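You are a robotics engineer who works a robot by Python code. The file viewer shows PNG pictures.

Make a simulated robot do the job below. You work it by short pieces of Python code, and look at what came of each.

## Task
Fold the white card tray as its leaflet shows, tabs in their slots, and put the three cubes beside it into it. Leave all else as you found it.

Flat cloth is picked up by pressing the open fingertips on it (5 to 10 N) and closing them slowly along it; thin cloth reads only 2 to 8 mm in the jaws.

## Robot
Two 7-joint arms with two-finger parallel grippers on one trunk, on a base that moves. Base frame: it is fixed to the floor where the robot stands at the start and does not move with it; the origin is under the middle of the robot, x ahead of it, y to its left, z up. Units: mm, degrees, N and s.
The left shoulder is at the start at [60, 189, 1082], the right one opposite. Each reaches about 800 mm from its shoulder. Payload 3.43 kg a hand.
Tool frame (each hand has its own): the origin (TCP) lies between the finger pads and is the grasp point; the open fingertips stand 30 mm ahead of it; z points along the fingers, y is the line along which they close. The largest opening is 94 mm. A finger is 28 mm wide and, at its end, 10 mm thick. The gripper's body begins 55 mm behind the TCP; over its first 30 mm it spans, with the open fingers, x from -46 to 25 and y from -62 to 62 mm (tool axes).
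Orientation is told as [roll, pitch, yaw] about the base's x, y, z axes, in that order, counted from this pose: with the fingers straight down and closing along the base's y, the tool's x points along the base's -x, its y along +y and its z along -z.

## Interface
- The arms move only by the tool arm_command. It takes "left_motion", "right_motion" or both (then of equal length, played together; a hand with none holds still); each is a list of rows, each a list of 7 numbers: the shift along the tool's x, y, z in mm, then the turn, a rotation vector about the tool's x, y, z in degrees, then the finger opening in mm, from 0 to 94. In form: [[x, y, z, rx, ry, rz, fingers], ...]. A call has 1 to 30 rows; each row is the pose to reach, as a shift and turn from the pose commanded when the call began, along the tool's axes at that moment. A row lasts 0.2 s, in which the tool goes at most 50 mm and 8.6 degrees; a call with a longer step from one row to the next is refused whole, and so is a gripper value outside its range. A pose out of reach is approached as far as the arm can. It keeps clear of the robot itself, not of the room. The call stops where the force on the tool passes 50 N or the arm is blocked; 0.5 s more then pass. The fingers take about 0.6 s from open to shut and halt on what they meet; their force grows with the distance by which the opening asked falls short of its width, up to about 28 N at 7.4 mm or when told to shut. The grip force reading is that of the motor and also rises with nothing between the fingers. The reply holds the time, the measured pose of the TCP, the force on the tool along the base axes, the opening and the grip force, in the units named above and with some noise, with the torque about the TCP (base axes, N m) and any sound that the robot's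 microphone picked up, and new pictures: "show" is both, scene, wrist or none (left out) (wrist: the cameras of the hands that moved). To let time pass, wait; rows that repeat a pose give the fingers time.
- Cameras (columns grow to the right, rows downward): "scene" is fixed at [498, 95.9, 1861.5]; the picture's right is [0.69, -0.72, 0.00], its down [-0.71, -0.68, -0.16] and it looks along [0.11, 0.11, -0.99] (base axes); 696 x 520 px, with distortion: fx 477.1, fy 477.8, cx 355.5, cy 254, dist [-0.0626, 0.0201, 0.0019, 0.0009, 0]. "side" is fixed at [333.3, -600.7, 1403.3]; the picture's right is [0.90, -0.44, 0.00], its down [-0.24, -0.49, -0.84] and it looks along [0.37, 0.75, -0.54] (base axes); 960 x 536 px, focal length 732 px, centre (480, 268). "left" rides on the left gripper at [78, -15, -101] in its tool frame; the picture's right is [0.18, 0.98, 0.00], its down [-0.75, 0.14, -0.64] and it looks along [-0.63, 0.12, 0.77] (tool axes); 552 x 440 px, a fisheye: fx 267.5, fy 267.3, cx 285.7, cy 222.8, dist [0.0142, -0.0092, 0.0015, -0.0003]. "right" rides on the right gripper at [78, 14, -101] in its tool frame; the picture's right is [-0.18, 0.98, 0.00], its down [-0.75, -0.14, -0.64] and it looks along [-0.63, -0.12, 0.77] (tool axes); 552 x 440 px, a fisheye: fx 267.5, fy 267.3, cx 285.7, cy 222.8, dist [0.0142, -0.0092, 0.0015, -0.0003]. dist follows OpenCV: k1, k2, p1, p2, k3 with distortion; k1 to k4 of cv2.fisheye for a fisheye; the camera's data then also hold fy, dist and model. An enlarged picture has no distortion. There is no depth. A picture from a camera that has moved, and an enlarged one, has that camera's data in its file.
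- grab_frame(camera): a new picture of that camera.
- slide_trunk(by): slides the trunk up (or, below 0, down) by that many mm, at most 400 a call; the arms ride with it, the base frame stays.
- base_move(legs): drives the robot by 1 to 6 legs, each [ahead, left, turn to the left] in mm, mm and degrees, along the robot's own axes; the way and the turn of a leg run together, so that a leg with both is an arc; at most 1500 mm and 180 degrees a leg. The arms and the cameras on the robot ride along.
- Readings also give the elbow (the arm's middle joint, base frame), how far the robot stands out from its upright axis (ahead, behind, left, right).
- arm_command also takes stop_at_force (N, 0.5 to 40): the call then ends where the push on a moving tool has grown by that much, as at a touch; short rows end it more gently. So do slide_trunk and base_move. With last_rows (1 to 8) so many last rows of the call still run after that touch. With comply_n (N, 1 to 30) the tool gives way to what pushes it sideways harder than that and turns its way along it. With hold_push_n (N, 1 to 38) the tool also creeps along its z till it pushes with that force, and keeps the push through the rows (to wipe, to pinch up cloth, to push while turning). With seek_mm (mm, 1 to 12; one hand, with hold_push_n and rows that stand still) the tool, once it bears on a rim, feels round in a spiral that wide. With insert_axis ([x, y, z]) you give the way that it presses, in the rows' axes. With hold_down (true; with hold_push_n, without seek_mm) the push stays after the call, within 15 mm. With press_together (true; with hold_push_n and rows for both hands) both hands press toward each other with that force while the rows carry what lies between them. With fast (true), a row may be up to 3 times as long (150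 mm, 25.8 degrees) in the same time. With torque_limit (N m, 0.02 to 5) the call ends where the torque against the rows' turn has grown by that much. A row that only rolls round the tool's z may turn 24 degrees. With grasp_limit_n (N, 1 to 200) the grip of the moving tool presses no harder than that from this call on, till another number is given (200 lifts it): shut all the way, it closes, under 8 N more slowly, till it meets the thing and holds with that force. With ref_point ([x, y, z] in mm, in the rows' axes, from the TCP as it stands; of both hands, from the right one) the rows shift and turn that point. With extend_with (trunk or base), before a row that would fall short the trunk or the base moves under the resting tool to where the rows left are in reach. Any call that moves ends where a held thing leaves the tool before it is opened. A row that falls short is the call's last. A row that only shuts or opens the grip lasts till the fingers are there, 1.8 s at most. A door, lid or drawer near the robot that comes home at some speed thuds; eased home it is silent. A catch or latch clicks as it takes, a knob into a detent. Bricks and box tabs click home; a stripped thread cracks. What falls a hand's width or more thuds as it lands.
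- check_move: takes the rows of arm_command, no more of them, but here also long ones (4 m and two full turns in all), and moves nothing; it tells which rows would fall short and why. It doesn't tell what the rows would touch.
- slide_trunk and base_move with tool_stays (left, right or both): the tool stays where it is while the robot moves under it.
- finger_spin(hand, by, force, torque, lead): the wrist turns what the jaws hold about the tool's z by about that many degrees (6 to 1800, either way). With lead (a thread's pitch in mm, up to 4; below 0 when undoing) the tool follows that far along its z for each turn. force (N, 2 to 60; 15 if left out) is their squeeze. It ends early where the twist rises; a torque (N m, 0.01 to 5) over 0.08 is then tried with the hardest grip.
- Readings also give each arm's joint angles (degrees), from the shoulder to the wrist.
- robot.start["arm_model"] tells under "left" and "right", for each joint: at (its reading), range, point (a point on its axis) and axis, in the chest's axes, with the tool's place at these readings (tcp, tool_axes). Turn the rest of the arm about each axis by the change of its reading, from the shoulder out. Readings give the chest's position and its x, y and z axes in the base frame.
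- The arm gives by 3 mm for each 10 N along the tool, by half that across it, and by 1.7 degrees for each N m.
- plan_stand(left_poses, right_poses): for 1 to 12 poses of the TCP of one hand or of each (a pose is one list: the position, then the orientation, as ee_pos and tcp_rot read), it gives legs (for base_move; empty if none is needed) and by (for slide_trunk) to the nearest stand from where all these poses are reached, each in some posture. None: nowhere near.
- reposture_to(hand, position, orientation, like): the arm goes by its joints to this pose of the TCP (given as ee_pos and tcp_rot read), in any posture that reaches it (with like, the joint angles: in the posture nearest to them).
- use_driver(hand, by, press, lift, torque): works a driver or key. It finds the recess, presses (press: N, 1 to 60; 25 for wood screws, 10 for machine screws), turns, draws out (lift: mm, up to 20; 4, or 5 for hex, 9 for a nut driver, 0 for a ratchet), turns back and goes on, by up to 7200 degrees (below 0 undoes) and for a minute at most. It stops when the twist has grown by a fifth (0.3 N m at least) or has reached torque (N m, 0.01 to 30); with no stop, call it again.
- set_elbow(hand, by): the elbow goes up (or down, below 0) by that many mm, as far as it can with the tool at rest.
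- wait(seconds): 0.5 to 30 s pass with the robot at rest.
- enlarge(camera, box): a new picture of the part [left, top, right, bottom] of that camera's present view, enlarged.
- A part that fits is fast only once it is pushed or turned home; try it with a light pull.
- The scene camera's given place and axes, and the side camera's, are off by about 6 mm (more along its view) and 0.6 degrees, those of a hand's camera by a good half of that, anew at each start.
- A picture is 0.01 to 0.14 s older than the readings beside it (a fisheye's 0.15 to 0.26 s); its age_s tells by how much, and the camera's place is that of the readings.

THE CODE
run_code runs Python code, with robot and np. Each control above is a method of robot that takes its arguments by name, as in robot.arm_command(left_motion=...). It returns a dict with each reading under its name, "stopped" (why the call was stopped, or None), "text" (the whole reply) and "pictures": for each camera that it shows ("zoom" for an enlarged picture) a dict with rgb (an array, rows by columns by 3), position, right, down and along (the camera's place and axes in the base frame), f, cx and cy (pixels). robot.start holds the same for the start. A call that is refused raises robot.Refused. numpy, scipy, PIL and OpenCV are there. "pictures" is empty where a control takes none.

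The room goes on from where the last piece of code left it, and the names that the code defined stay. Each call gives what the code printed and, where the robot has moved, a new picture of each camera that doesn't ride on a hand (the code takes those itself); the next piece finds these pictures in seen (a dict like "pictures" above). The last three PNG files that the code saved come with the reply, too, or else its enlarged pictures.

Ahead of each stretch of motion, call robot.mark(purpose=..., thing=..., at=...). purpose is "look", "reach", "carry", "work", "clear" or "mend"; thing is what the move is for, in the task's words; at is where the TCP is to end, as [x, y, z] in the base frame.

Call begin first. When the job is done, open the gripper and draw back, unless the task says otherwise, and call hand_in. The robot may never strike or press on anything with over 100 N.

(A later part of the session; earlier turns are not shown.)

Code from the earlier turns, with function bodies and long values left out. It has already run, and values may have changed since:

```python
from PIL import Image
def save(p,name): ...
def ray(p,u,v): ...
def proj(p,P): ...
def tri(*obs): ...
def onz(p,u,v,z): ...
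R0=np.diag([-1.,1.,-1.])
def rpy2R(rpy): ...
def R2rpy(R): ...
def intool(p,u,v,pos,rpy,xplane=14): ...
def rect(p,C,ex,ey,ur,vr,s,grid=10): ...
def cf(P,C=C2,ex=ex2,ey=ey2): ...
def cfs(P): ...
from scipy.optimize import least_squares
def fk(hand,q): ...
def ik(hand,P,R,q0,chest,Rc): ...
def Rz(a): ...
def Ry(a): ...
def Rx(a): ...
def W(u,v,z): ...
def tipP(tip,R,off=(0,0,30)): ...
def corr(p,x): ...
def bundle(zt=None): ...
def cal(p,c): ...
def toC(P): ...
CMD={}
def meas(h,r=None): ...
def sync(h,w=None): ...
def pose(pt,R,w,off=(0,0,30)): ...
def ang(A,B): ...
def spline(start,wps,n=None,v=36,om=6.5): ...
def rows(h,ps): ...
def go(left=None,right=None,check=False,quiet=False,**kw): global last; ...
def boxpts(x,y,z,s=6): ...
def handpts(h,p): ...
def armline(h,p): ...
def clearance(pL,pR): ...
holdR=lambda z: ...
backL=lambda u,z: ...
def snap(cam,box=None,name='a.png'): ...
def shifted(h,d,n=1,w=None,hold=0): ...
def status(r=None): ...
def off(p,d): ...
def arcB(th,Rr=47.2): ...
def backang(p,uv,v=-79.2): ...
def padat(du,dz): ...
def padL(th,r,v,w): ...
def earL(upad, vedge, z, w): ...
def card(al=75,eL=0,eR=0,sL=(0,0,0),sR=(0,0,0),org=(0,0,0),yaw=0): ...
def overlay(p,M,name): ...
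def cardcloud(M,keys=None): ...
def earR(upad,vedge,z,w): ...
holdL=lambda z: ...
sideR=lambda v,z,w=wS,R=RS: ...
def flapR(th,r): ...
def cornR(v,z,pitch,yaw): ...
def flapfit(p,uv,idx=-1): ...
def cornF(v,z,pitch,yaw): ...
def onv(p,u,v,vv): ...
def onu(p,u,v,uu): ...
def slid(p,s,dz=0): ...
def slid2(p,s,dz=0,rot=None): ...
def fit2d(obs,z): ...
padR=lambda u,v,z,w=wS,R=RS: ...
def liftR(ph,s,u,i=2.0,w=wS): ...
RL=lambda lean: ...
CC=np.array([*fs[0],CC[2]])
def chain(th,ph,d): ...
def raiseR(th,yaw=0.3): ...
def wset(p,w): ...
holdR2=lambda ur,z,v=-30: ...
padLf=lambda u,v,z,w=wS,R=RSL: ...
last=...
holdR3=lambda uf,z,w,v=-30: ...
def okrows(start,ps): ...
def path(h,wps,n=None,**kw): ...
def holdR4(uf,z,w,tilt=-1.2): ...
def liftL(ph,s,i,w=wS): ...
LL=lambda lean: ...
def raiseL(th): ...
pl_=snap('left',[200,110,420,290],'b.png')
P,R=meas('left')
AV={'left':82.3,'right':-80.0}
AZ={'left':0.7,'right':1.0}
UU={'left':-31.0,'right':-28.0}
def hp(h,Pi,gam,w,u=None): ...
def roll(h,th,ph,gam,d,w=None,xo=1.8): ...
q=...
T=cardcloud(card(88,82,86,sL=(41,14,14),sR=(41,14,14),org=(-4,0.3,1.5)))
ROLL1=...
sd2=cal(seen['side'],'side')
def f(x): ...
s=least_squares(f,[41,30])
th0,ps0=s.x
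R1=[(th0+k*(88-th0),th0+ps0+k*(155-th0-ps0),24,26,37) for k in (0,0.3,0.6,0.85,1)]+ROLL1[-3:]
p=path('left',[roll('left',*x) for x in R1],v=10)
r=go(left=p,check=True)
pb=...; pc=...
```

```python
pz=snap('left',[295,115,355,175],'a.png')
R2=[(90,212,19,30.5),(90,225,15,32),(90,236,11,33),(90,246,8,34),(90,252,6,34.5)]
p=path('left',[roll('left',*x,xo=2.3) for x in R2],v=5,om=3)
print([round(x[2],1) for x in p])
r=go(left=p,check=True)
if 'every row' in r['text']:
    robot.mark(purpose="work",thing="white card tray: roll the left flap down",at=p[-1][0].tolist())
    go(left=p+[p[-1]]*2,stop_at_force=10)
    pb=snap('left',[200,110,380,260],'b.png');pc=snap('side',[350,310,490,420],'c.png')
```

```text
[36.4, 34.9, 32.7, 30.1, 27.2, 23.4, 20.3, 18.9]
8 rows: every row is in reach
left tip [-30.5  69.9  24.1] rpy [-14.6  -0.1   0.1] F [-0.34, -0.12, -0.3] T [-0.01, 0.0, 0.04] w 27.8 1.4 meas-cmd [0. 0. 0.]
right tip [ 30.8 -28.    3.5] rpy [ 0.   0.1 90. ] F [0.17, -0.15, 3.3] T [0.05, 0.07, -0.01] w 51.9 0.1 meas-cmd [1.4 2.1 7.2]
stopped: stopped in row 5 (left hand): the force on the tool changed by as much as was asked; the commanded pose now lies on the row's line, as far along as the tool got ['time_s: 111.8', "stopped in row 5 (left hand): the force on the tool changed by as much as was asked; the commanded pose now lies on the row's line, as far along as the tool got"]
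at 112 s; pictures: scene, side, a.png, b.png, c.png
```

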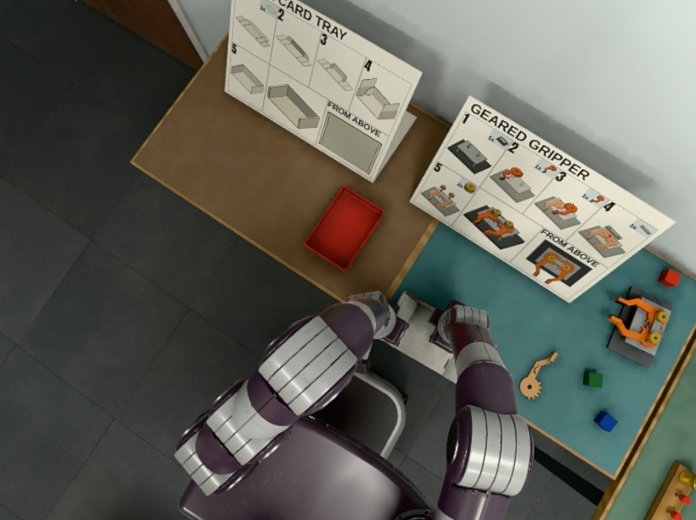

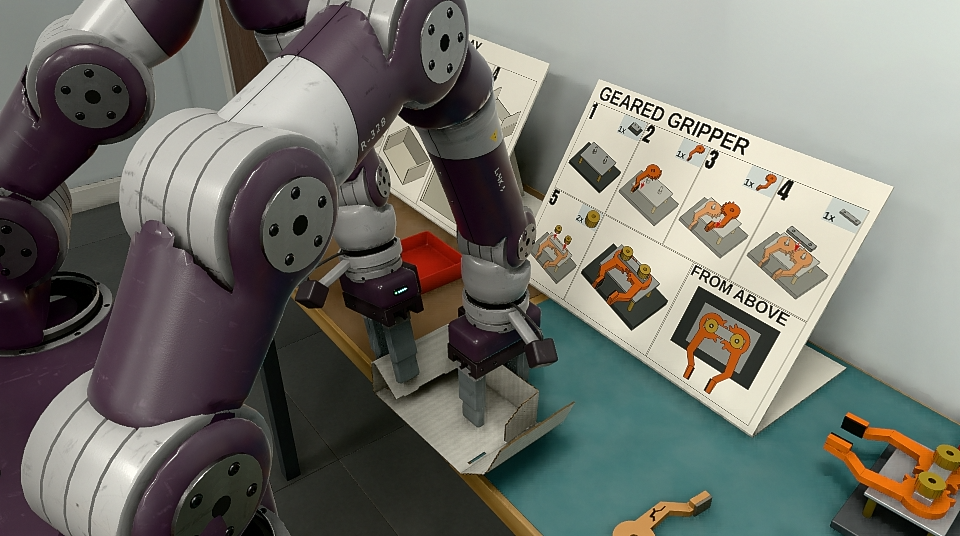

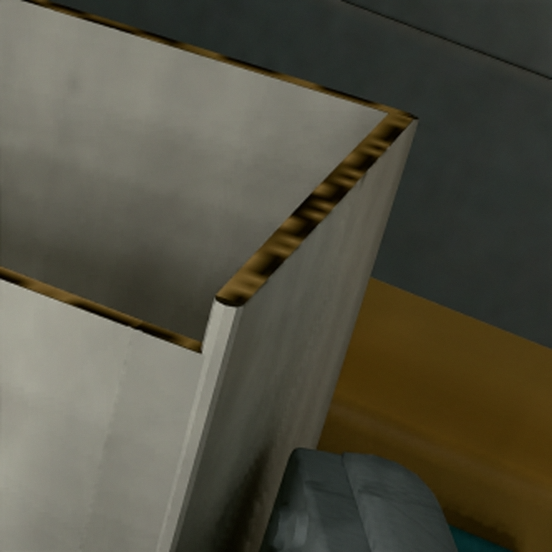

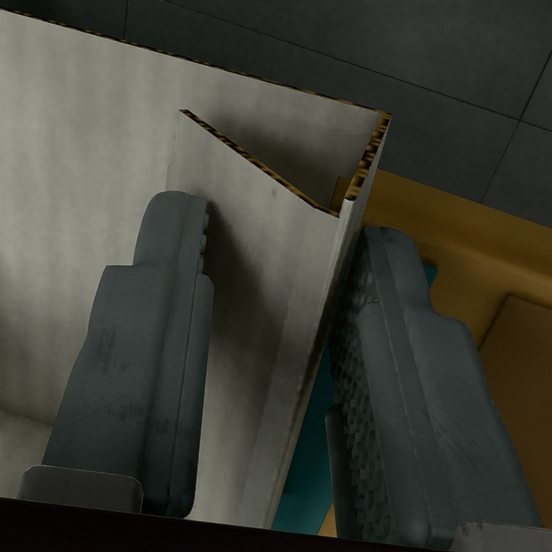

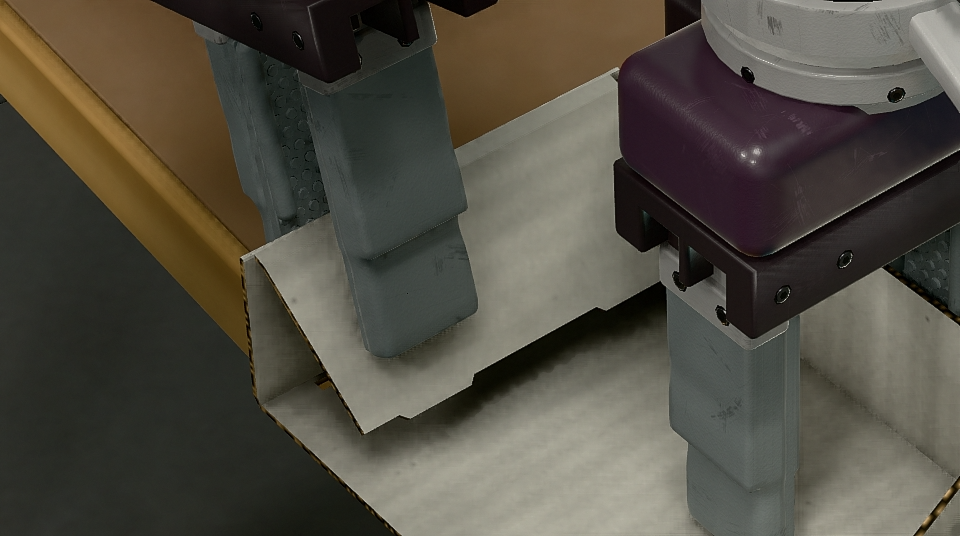

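```python
sync('right',52);CMD['right']=off(CMD['right'],(0,0,-1.2))
CMD['left']=wset(CMD['left'],27.5);AZ['left']=1.3
R3=[(90,238,10.5,33),(90,246,7.5,34),(90,253,4.5,34.5),(90,258,2.5,35)]
p=[roll('left',*x,xo=2.0) for x in R3];print([round(x[2],1) for x in p])
r=go(left=p,check=True)
if 'every row' in r['text']:
    robot.mark(purpose="work",thing="white card tray: roll the left flap down",at=p[-1][0].tolist())
    go(left=p+[p[-1]]*2,stop_at_force=15)
    pb=snap('left',[220,110,370,240],'b.png');pc=snap('side',[350,310,490,420],'c.png');pa=snap('side',[480,360,600,450],'a.png')
```

```text
[np.float64(25.5), np.float64(21.7), np.float64(17.9), np.float64(15.1)]
4 rows: every row is in reach
left tip [-32.4  75.5  18.6] rpy [-2.6  0.  -0.2] Fmean [-0.99, -2.08, 7.26] T [-0.39, 0.16, -0.04] w 17.8 8.5 meas-cmd [-1.3 -1.1  4.3]
right tip [ 31.8 -28.7   3.1] rpy [-0.1  0.1 90. ] Fmean [1.03, 1.0, 1.86] T [0.02, 0.05, -0.01] w 51.9 0.0 meas-cmd [ 0.9 -0.8  0.8]
stopped: None ['time_s: 113.3']
at 113 s; pictures: scene, side, b.png, c.png, a.png
```

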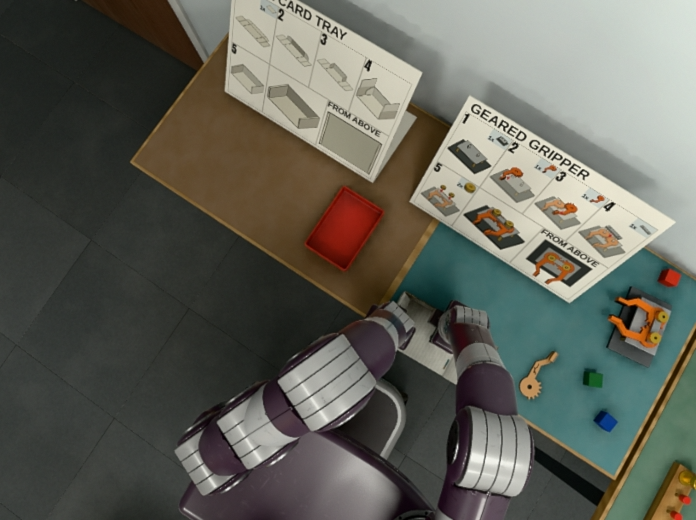

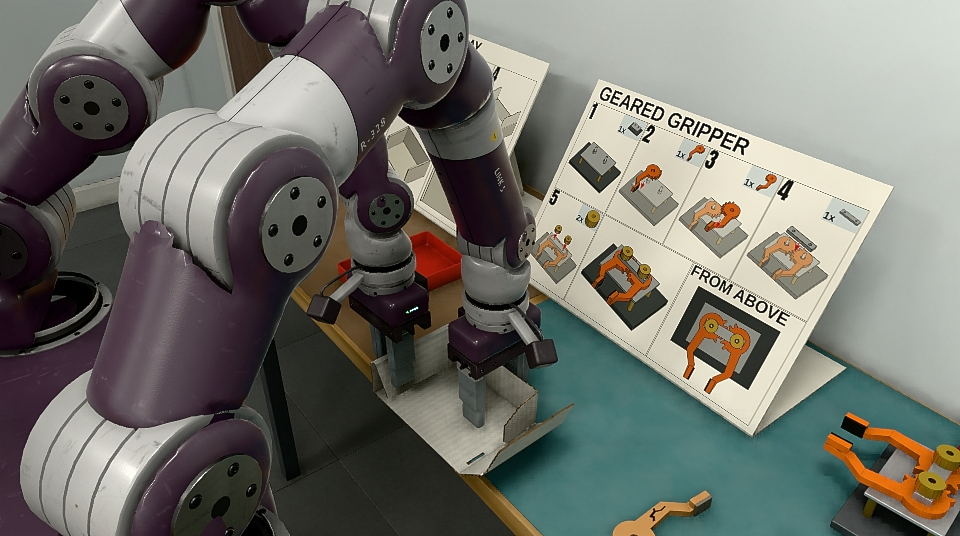

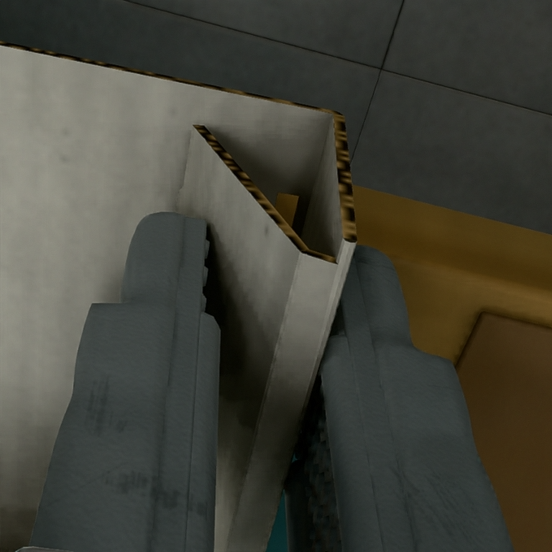

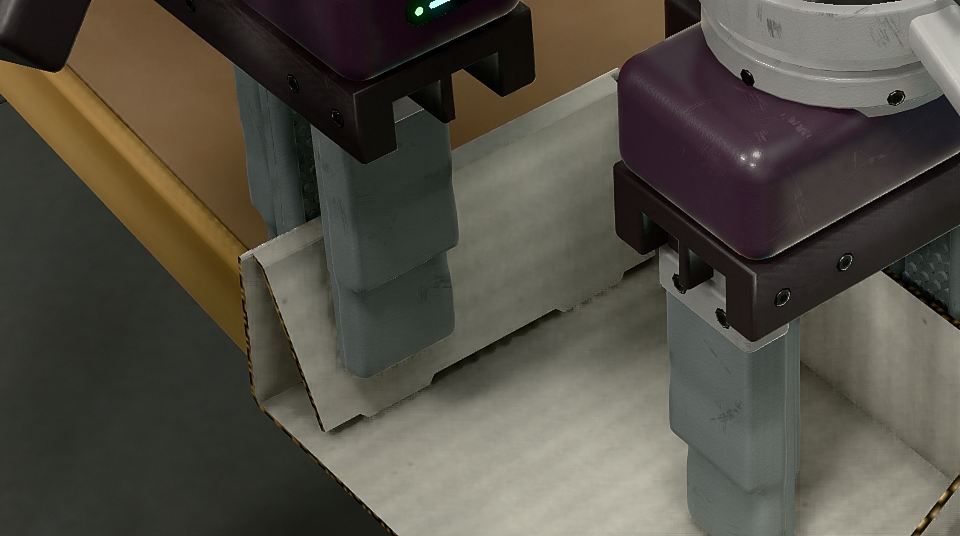

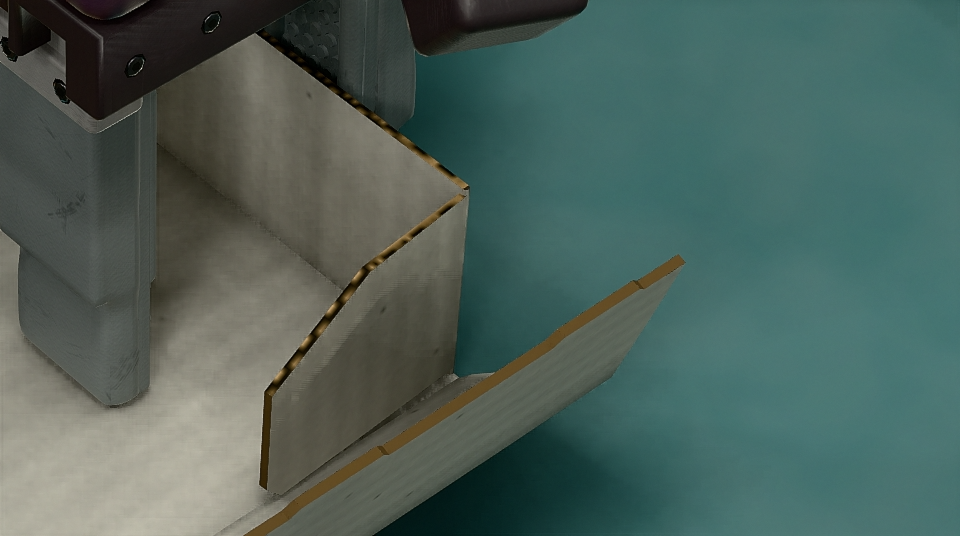

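```python
sq=lambda h,x,z,gam,w: pose((UU[h],AV[h]+(1 if h=='left' else -1)*x,z),Rx((-1 if h=='left' else 1)*gam)@R0,w)
p=[sq('left',-4.6,16.5,1.8,11),sq('left',-3,17,0.8,7),sq('left',-1.8,17,0,3)];p+=[p[-1]]*3
robot.mark(purpose="work",thing="white card tray: press the left tabs into their slots",at=p[-1][0].tolist())
go(left=p)
pb=snap('left',[220,110,370,240],'b.png');pc=snap('side',[350,310,490,420],'c.png')
```

```text
left tip [-31.1  78.6  18.8] rpy [-0.7 -0.2 -0.2] Fmean [-1.1, -1.5, 4.65] T [-0.79, -0.13, -0.05] w 13.3 21.4 meas-cmd [-0.2 -1.5  1.8]
right tip [ 31.9 -28.5   3.1] rpy [-0.1  0.1 90. ] Fmean [0.08, 0.81, 2.66] T [-0.01, 0.03, -0.01] w 51.9 0.2 meas-cmd [ 1.  -0.6  0.8]
stopped: None ['time_s: 114.8']
at 115 s; pictures: scene, side, b.png, c.png
```

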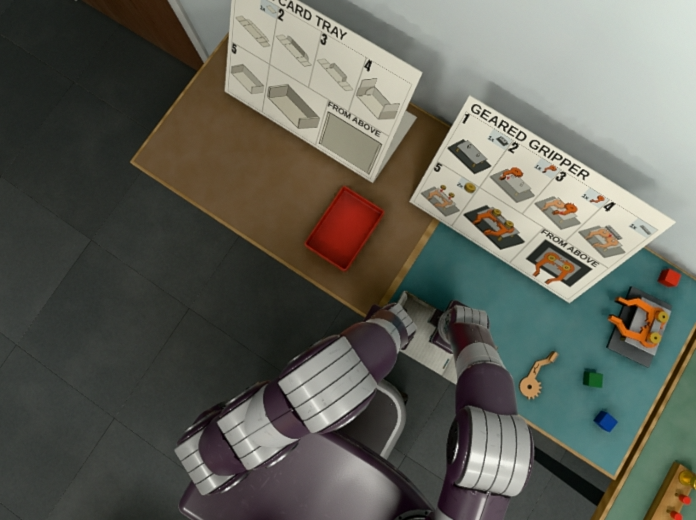

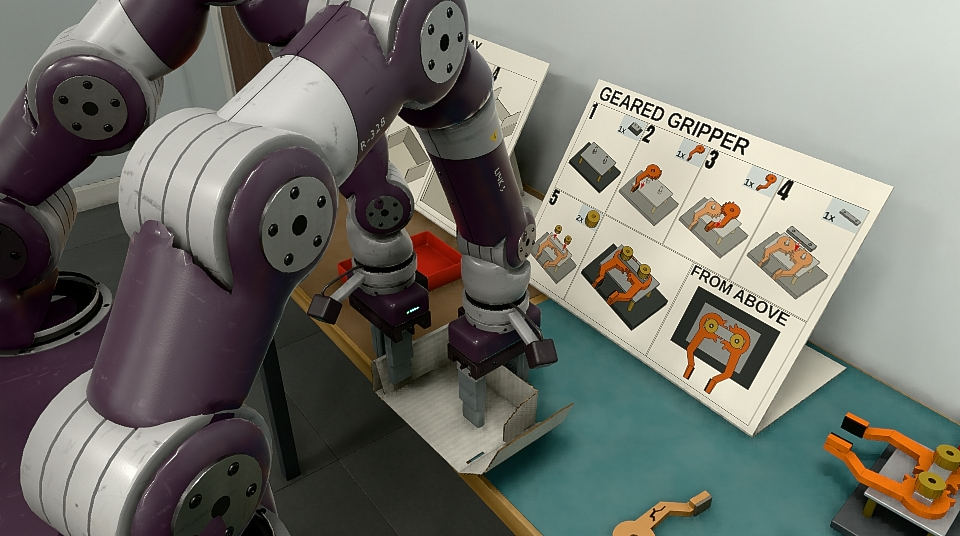

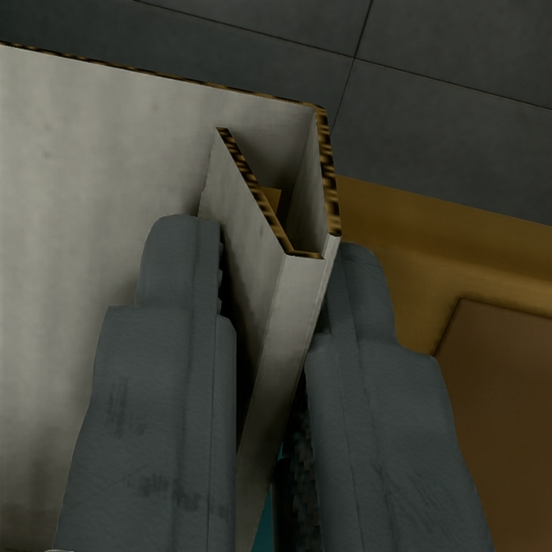

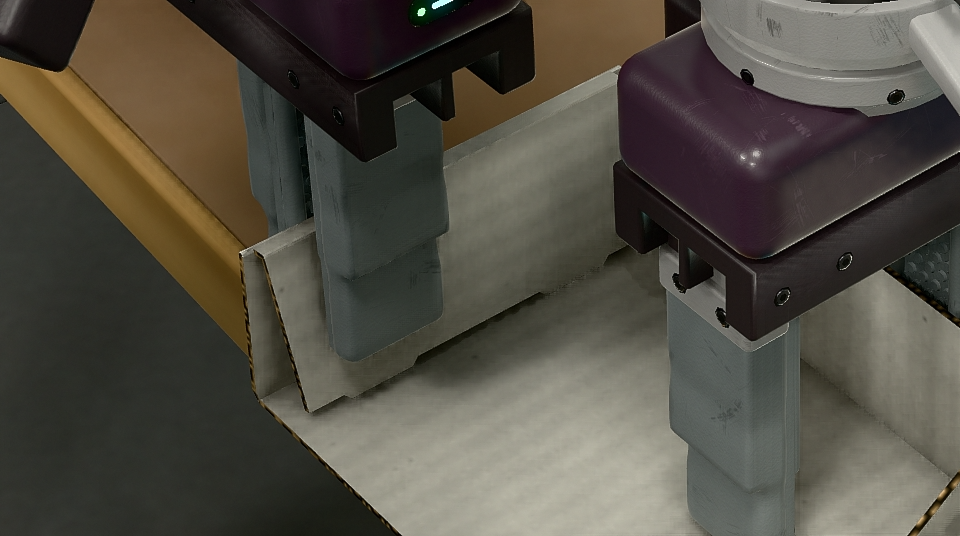

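```python
p=[sq('left',-5.5,18,1,19),sq('left',-6.3,16,1,20),sq('left',-6.6,11,1,20),sq('left',-6.6,7,1,20),sq('left',-6.6,7,1,20),sq('left',-5.3,7.4,2,15),sq('left',-3.6,7.8,3.2,10),sq('left',-2.2,8,3.2,5),sq('left',-1.6,8,2,0)];p+=[p[-1]]*3
robot.mark(purpose="work",thing="white card tray: press the left tabs into their slots",at=p[-1][0].tolist())
go(left=p,right=shifted('right',(0,0,-1.5),2))
pb=snap('left',[220,110,370,240],'b.png');pc=snap('side',[350,310,490,420],'c.png')
```

```text
left tip [-32.7  79.1  11.7] rpy [-1.9  0.  -0.1] Fmean [-2.47, -2.72, 8.17] T [-0.29, 0.12, -0.02] w 10.9 26.5 meas-cmd [-1.7 -1.7  3.7]
right tip [ 30.3 -30.3   3.2] rpy [ 0.   0.1 90. ] Fmean [0.95, -0.11, 4.96] T [-0.05, 0.15, 0.02] w 51.9 0.1 meas-cmd [-0.6 -2.3  2.4]
stopped: None ['time_s: 117.4']
at 117 s; pictures: scene, side, b.png, c.png
```

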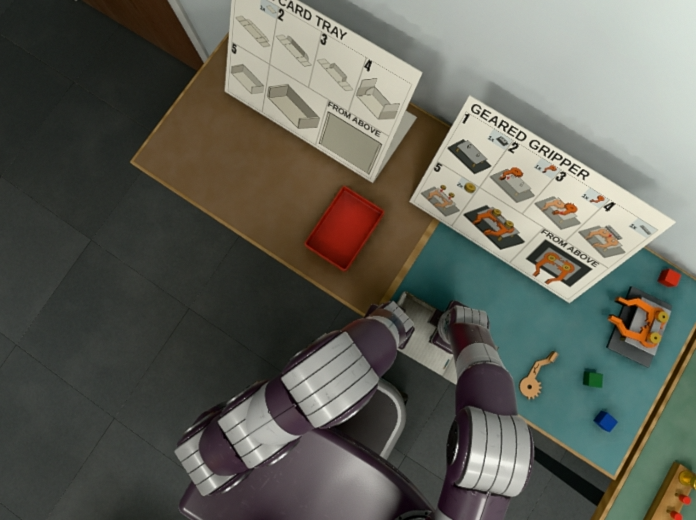

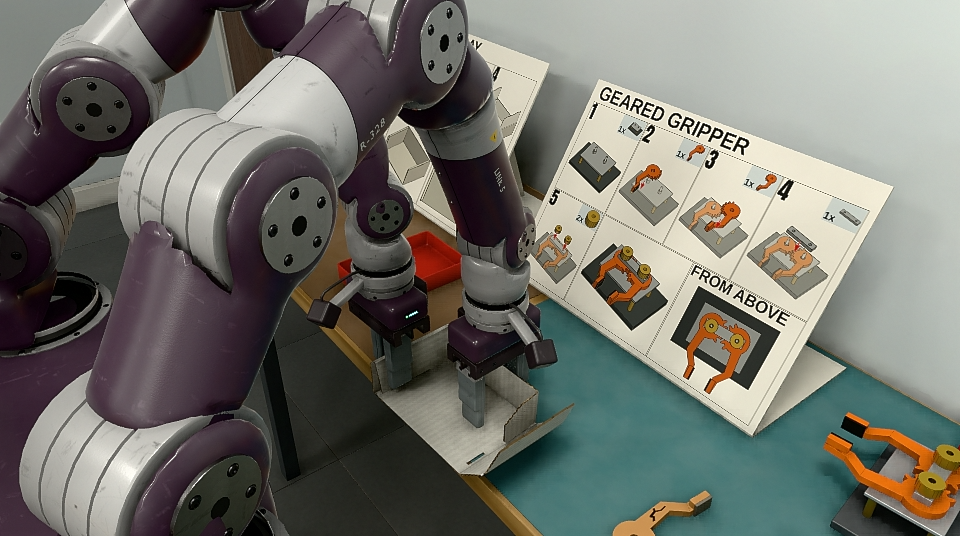

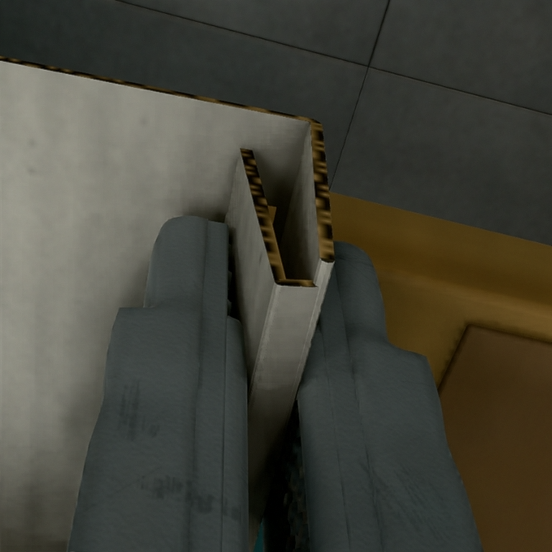

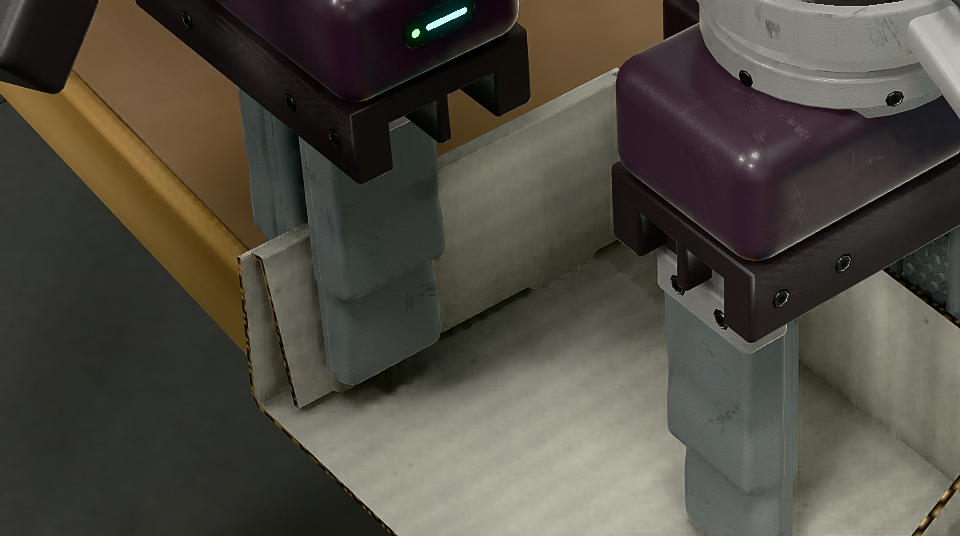

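```python
pa=snap('side',[365,350,425,400],'a.png');pb=snap('side',[405,322,465,385],'b.png');pc=snap('scene',[385,282,425,322],'d.png');pd=snap('left',[270,130,320,185],'e.png')
im1=np.asarray(pc['rgb']).astype('uint8');im2=np.asarray(pd['rgb']).astype('uint8');h=min(im1.shape[0],im2.shape[0])
Image.fromarray(np.hstack([im1[:h],im2[:h]])).save('c.png');save(pa,'a.png');save(pb,'b.png');Image.fromarray(np.hstack([im1[:h],im2[:h]])).save('c.png')
```

```text
at 117 s; pictures: a.png, b.png, c.png
```

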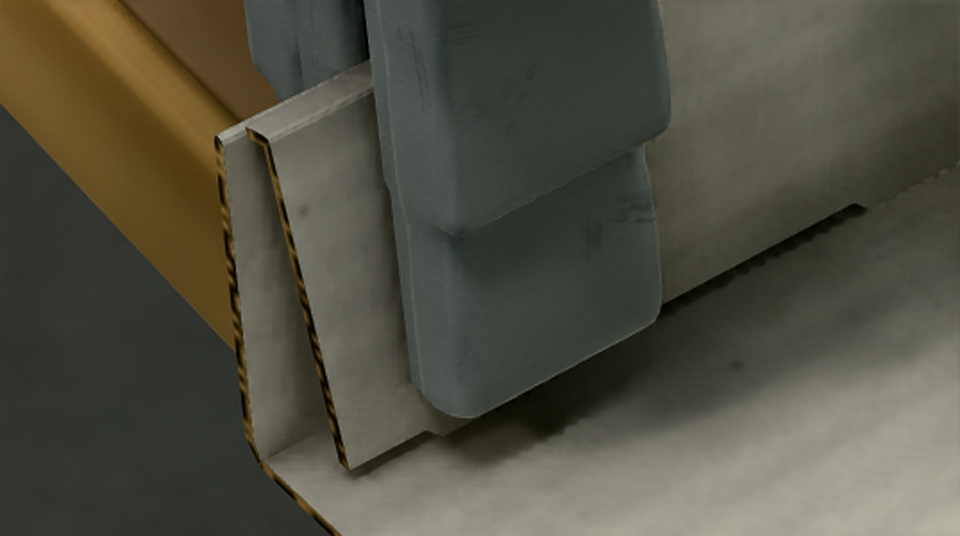

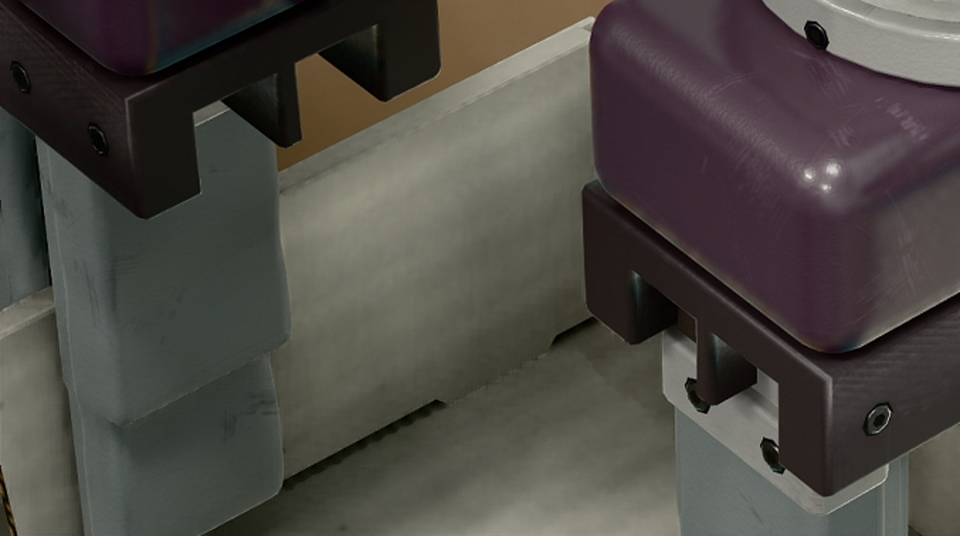

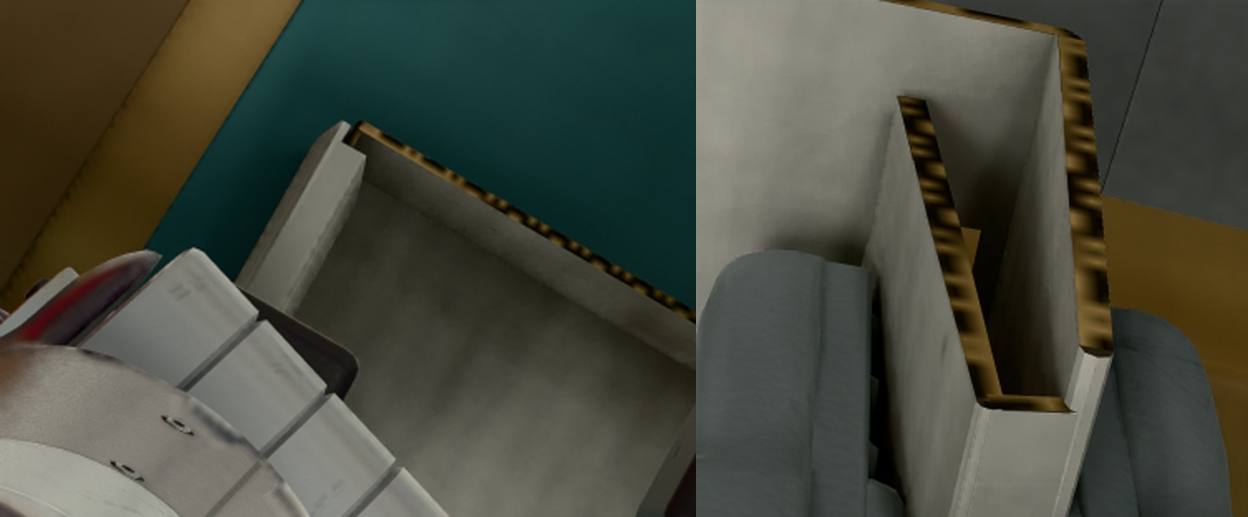

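```python
u0=toC(onz(pd,376,33,CC[2]+2))[0]+56.1;print(u0)
for n,uv,u in [('floor corner in',(362,38),-56.1),('floor corner out',(388,36),-56.1),('wall top in',(385,350),-57),('wall top out',(416,352),-57),('strip B top',(377,412),-53.8),('strip B bot',(368,398),-53.8),('strip C top',(292,409),-53.4),('strip C bot',(305,395),-53.4),('flap top out',(279,398),-53.4),('flap bot out',(202,97),-50.7),('flap bot in',(229,99),-50.7),('slot outer',(284,229),-41.7),('floor edge',(190,1),-56.1)]:
    print(n,onu(pd,*uv,u+u0)[1:])
print(last['text'])
```

```text
-5.631988354042271
floor corner in [82.   3.5]
floor corner out [83.8  2.1]
wall top in [81.5 48.7]
wall top out [83.1 48.3]
strip B top [81.9 49. ]
strip B bot [81.5 47.7]
strip C top [77.7 49.5]
strip C bot [78.4 47.8]
flap top out [77.  48.6]
flap bot out [72.3  4.6]
flap bot in [74.1  4.1]
slot outer [79.7  2.5]
floor edge [70.5  2.7]
time_s: 117.4
left_ee_pos: [536.6, 46.6, 842.9]
left_tcp_rot: [-1.9, 0.0, 13.9]
left_wrist_force: [-1.0, -4.0, 9.2]
left_mean force: [-1.74, -3.24, 8.17]
left_torque: [-0.31, 0.05, -0.02]
left_grip_width: 10.9
left_grasp_force: 26.5
left_joint angles: [-24.2, 45.3, -9.9, 129.3, 6.9, 14.6, 17.3]
left_elbow: [428.7, 73.9, 1298.0]
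right_ee_pos: [624.4, -45.2, 834.4]
right_tcp_rot: [0.0, 0.1, 104.0]
right_wrist_force: [0.0, -0.6, 4.9]
right_mean force: [0.95, 0.12, 4.96]
right_torque: [-0.08, 0.13, 0.02]
right_grip_width: 51.9
right_grasp_force: 0.1
right_joint angles: [-18.3, 35.4, 20.5, 98.5, 0.0, 25.7, -71.8]
right_elbow: [498.5, -123.4, 1266.3]
left joints allow a turn about the tool's z of: [190.0, -150.0]
right joints allow a turn about the tool's z of: [240.0, -100.0]
trunk travel left (down, up): [-651.0, 339.0]
robot x, y, heading: [190.9, -83.5, 14.0]
stands out: [483.0, 263.0, 275.0, 272.0]
chest position: [190.0, -84.8, 1077.9]
chest axes: [[0.9703, 0.2417, -0.0007], [-0.2417, 0.9703, 0.0005], [0.0008, -0.0003, 1.0]]
at 117 s; pictures: none, as the robot has not moved
```

```python
p=[sq('left',-2.6,8,1,15),sq('left',-2.8,7,0,15),sq('left',-2.8,7,0,15),sq('left',-2.2,8,0.6,5),sq('left',-1.4,9,1.4,0)];p+=[p[-1]]*3
robot.mark(purpose="work",thing="white card tray: press the left tabs into their slots",at=p[-1][0].tolist())
go(left=p,right=shifted('right',(0,0,-1.5),2))
pb=snap('left',[220,110,370,240],'b.png');pc=snap('side',[350,310,490,420],'c.png')
```

```text
left tip [-32.6  80.9   9.9] rpy [-0.7  0.1 -0.2] Fmean [0.84, -2.08, -3.59] T [0.09, 0.01, -0.03] w 10.0 26.8 meas-cmd [-1.6 -0.3  0.9]
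right tip [ 30.  -30.6   3.4] rpy [ 0.3  0.1 90.1] Fmean [-0.21, 0.51, 8.02] T [0.02, 0.23, -0.03] w 51.8 0.2 meas-cmd [-0.7 -2.6  4.1]
stopped: None ['time_s: 119.1']
at 119 s; pictures: scene, side, b.png, c.png
```

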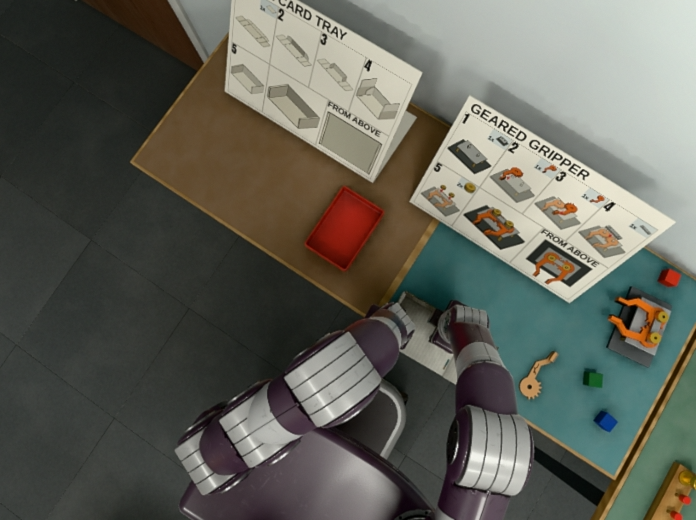

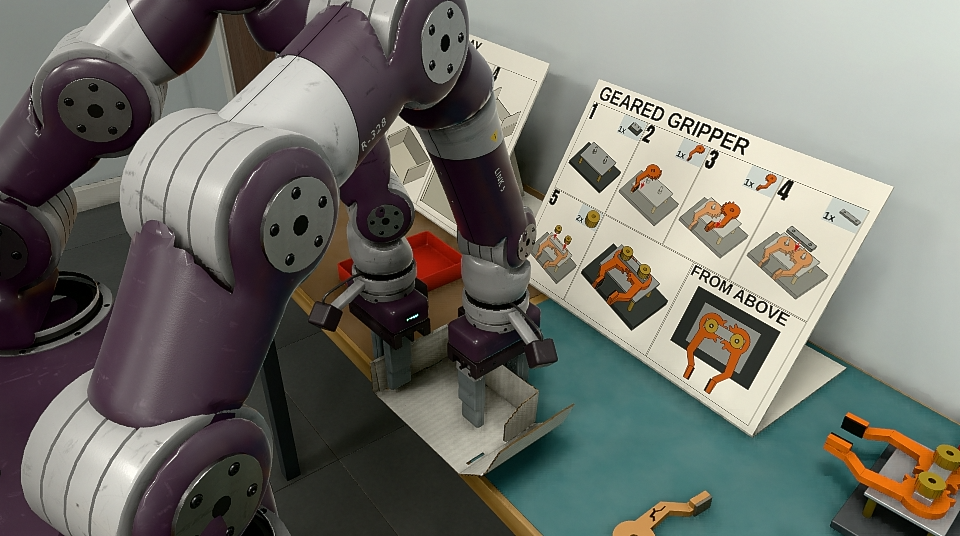

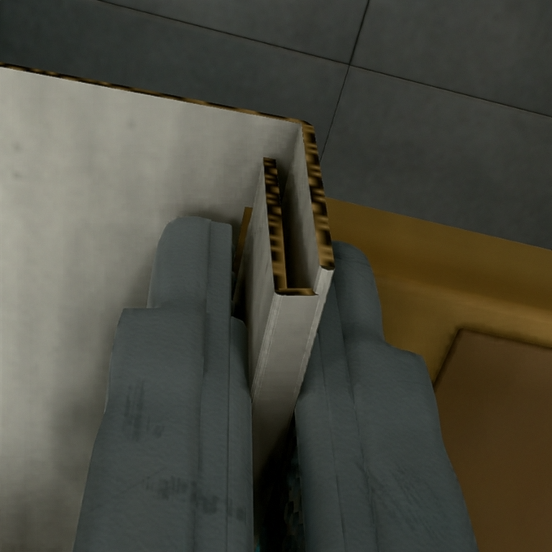

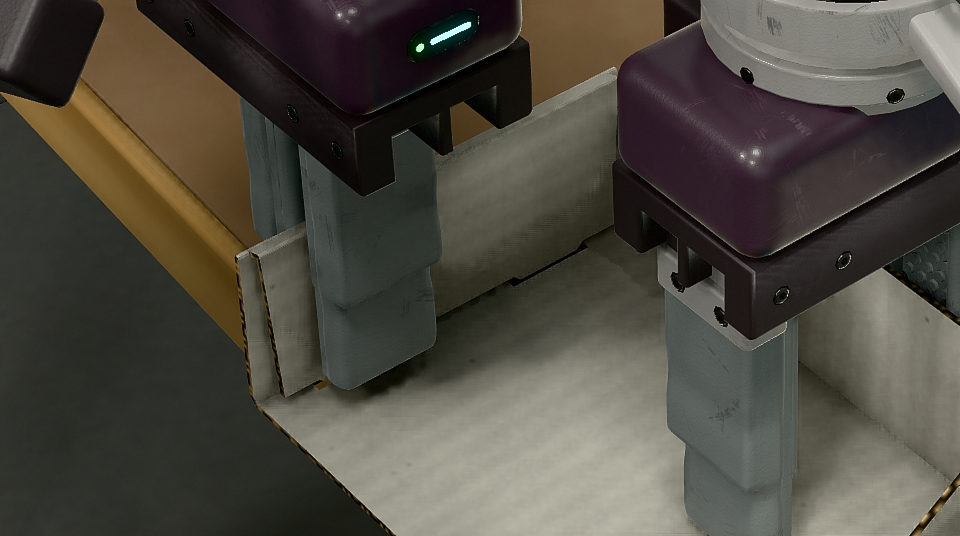

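```python
pd=snap('left',[270,130,320,185],'a.png');pa=snap('side',[365,350,425,400],'b.png');pb=snap('side',[405,345,450,385],'c.png')
```

```text
at 119 s; pictures: a.png, b.png, c.png
```

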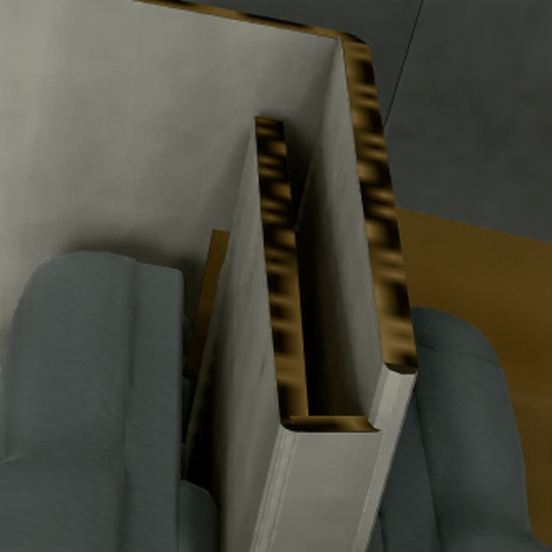

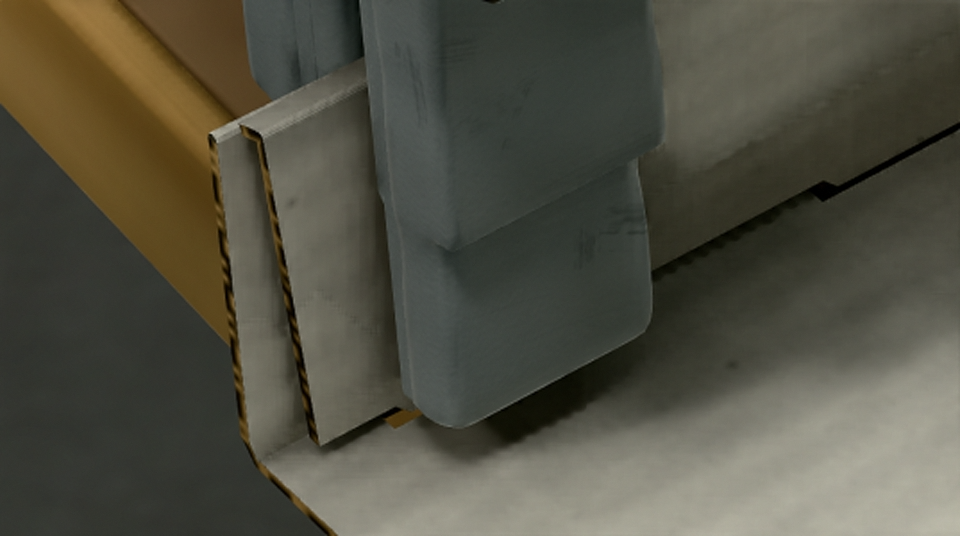

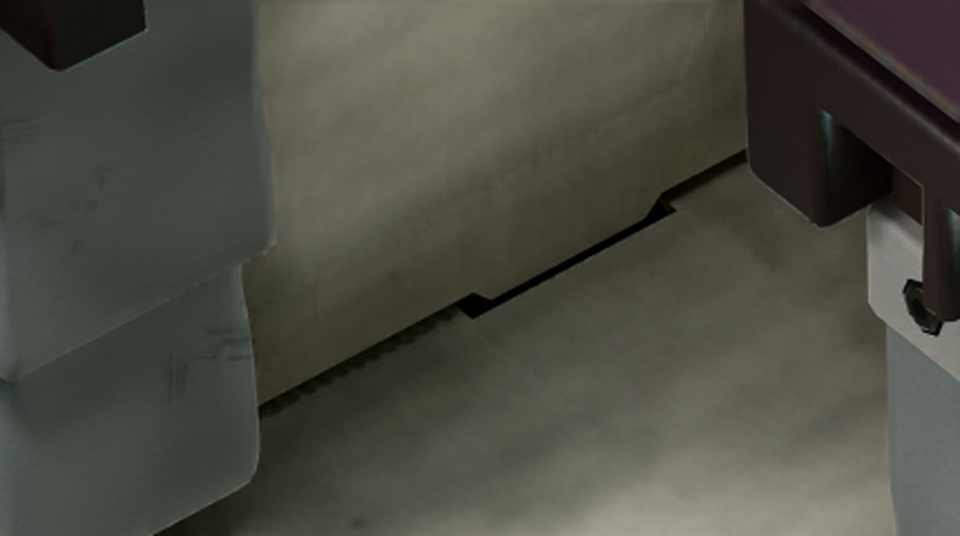

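```python
u0=toC(onz(pd,352,33,CC[2]+2.3))[0]+56.1;print(u0)
for n,uv,u in [('floor corner in',(340,39),-56.1),('wall top in',(383,364),-57),('wall top out',(417,370),-57),('strip B top',(379,431),-53.8),('strip C top',(292,432),-53.4),('flap top out',(280,420),-53.4),('flap bot out',(256,116),-50.7),('flap bot in',(282,120),-50.7),('slot inner',(212,229),-41.7)]:
    print(n,onu(pd,*uv,u+u0)[1:])
p=[sq('left',-1.8,8,0.3,0)]*4
robot.mark(purpose="work",thing="white card tray: let the left tabs drop into their slots",at=p[-1][0].tolist())
go(left=p,grasp_limit_n=2)
pd=snap('left',[270,130,320,185],'a.png');pa=snap('side',[365,350,425,400],'b.png');pb=snap('side',[405,345,450,385],'c.png')
```

```text
-6.010012343924771
floor corner in [81.7  3.8]
wall top in [81.6 49.3]
wall top out [83.2 49.4]
strip B top [82.1 49.9]
strip C top [77.9 50.7]
flap top out [77.3 49.7]
flap bot out [77.2  5.3]
flap bot in [79.   5.2]
slot inner [76.   3.5]
left tip [-32.6  81.1   9.7] rpy [ 0.3  0.1 -0.1] Fmean [0.16, 0.59, -0.2] T [0.03, 0.02, -0.01] w 11.0 3.4 meas-cmd [-1.6  0.3  1.7]
right tip [ 30.  -30.4   3.4] rpy [ 0.3  0.1 90.1] Fmean [0.21, -0.05, 8.12] T [-0.01, 0.25, 0.04] w 51.8 0.1 meas-cmd [-0.7 -2.4  4.1]
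stopped: None ['time_s: 120.0']
at 120 s; pictures: scene, side, a.png, b.png, c.png
```

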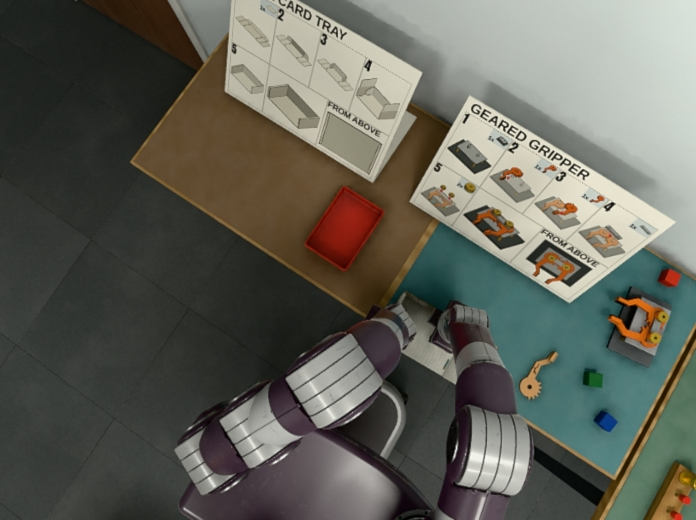

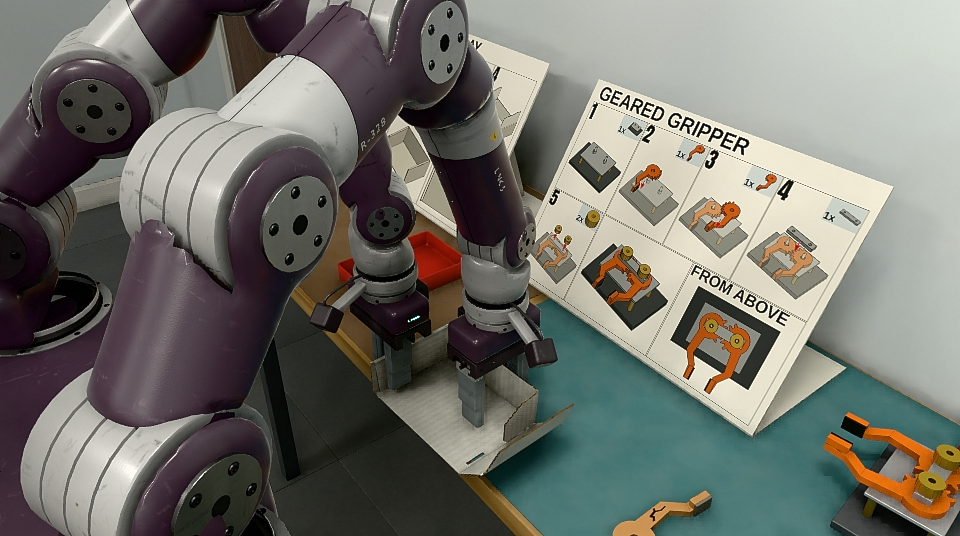

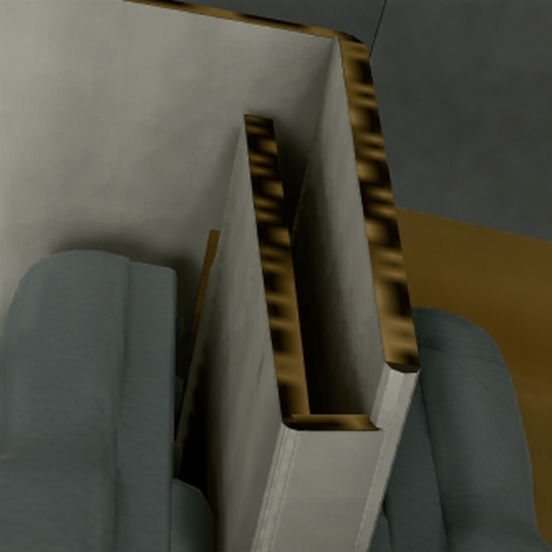

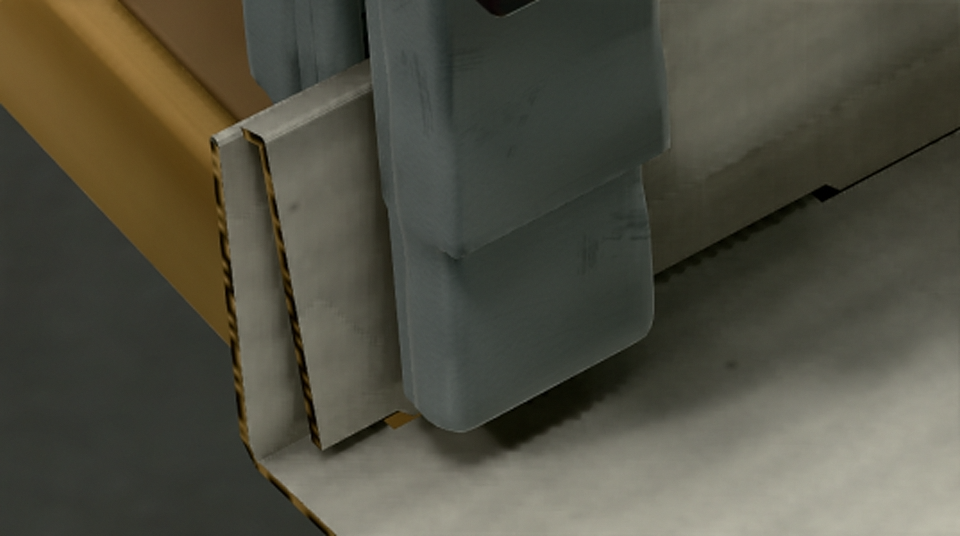

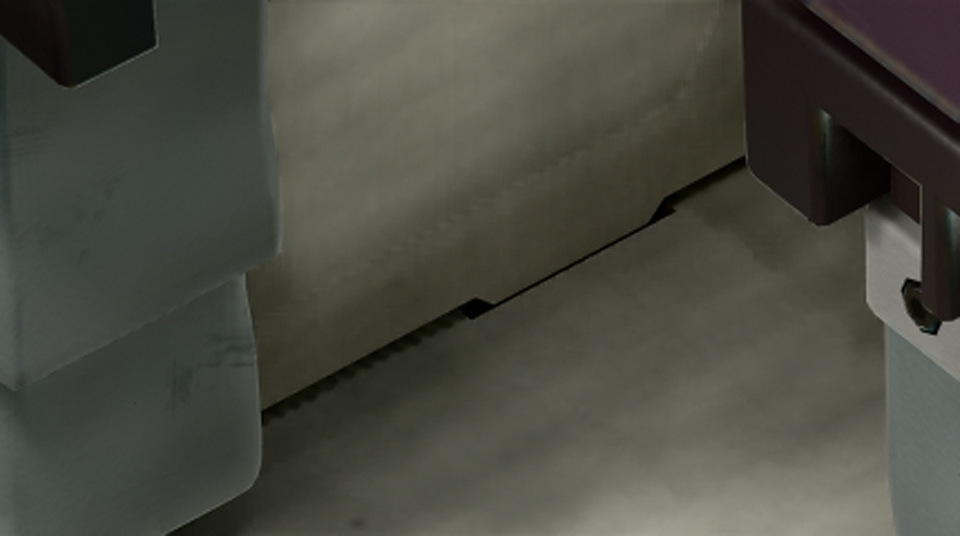

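```python
p=[sq('left',-1.5,z,0.6,0) for z in (8,8,6.5,5,3.5,2,1,1,1)]
robot.mark(purpose="work",thing="white card tray: push the left tabs down into their slots",at=p[-1][0].tolist())
go(left=p,grasp_limit_n=6);print([l for l in last['text'].split('\n') if 'sound' in l or 'click' in l],list(last.keys()))
pd=snap('left',[270,130,320,185],'a.png');pa=snap('side',[365,350,425,400],'b.png');pb=snap('side',[405,345,450,385],'c.png')
```

```text
left tip [-33.   80.1   5. ] rpy [ 0.3  0.  -0.1] Fmean [0.23, 0.77, 8.73] T [0.04, 0.01, 0.02] w 10.9 5.8 meas-cmd [-2.  -1.1  4. ]
right tip [ 30.2 -30.4   3.4] rpy [ 0.1  0.  90.1] Fmean [-0.02, 0.32, 8.44] T [-0.01, 0.25, -0.02] w 52.0 0.2 meas-cmd [-0.6 -2.5  4.1]
stopped: None ['time_s: 121.9', 'heard: click, click']
['heard: click, click'] ['stopped', 'text', 'time_s', 'left_ee_pos', 'left_tcp_rot', 'left_wrist_force', 'left_mean force', 'left_torque', 'left_grip_width', 'left_grasp_force', 'left_joint angles', 'left_elbow', 'right_ee_pos', 'right_tcp_rot', 'right_wrist_force', 'right_mean force', 'right_torque', 'right_grip_width', 'right_grasp_force', 'right_joint angles', 'right_elbow', "left joints allow a turn about the tool's z of", 'trunk travel left (down, up)', 'robot x, y, heading', 'stands out', 'chest position', 'chest axes', 'heard', 'pictures']
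at 122 s; pictures: scene, side, a.png, b.png, c.png
```

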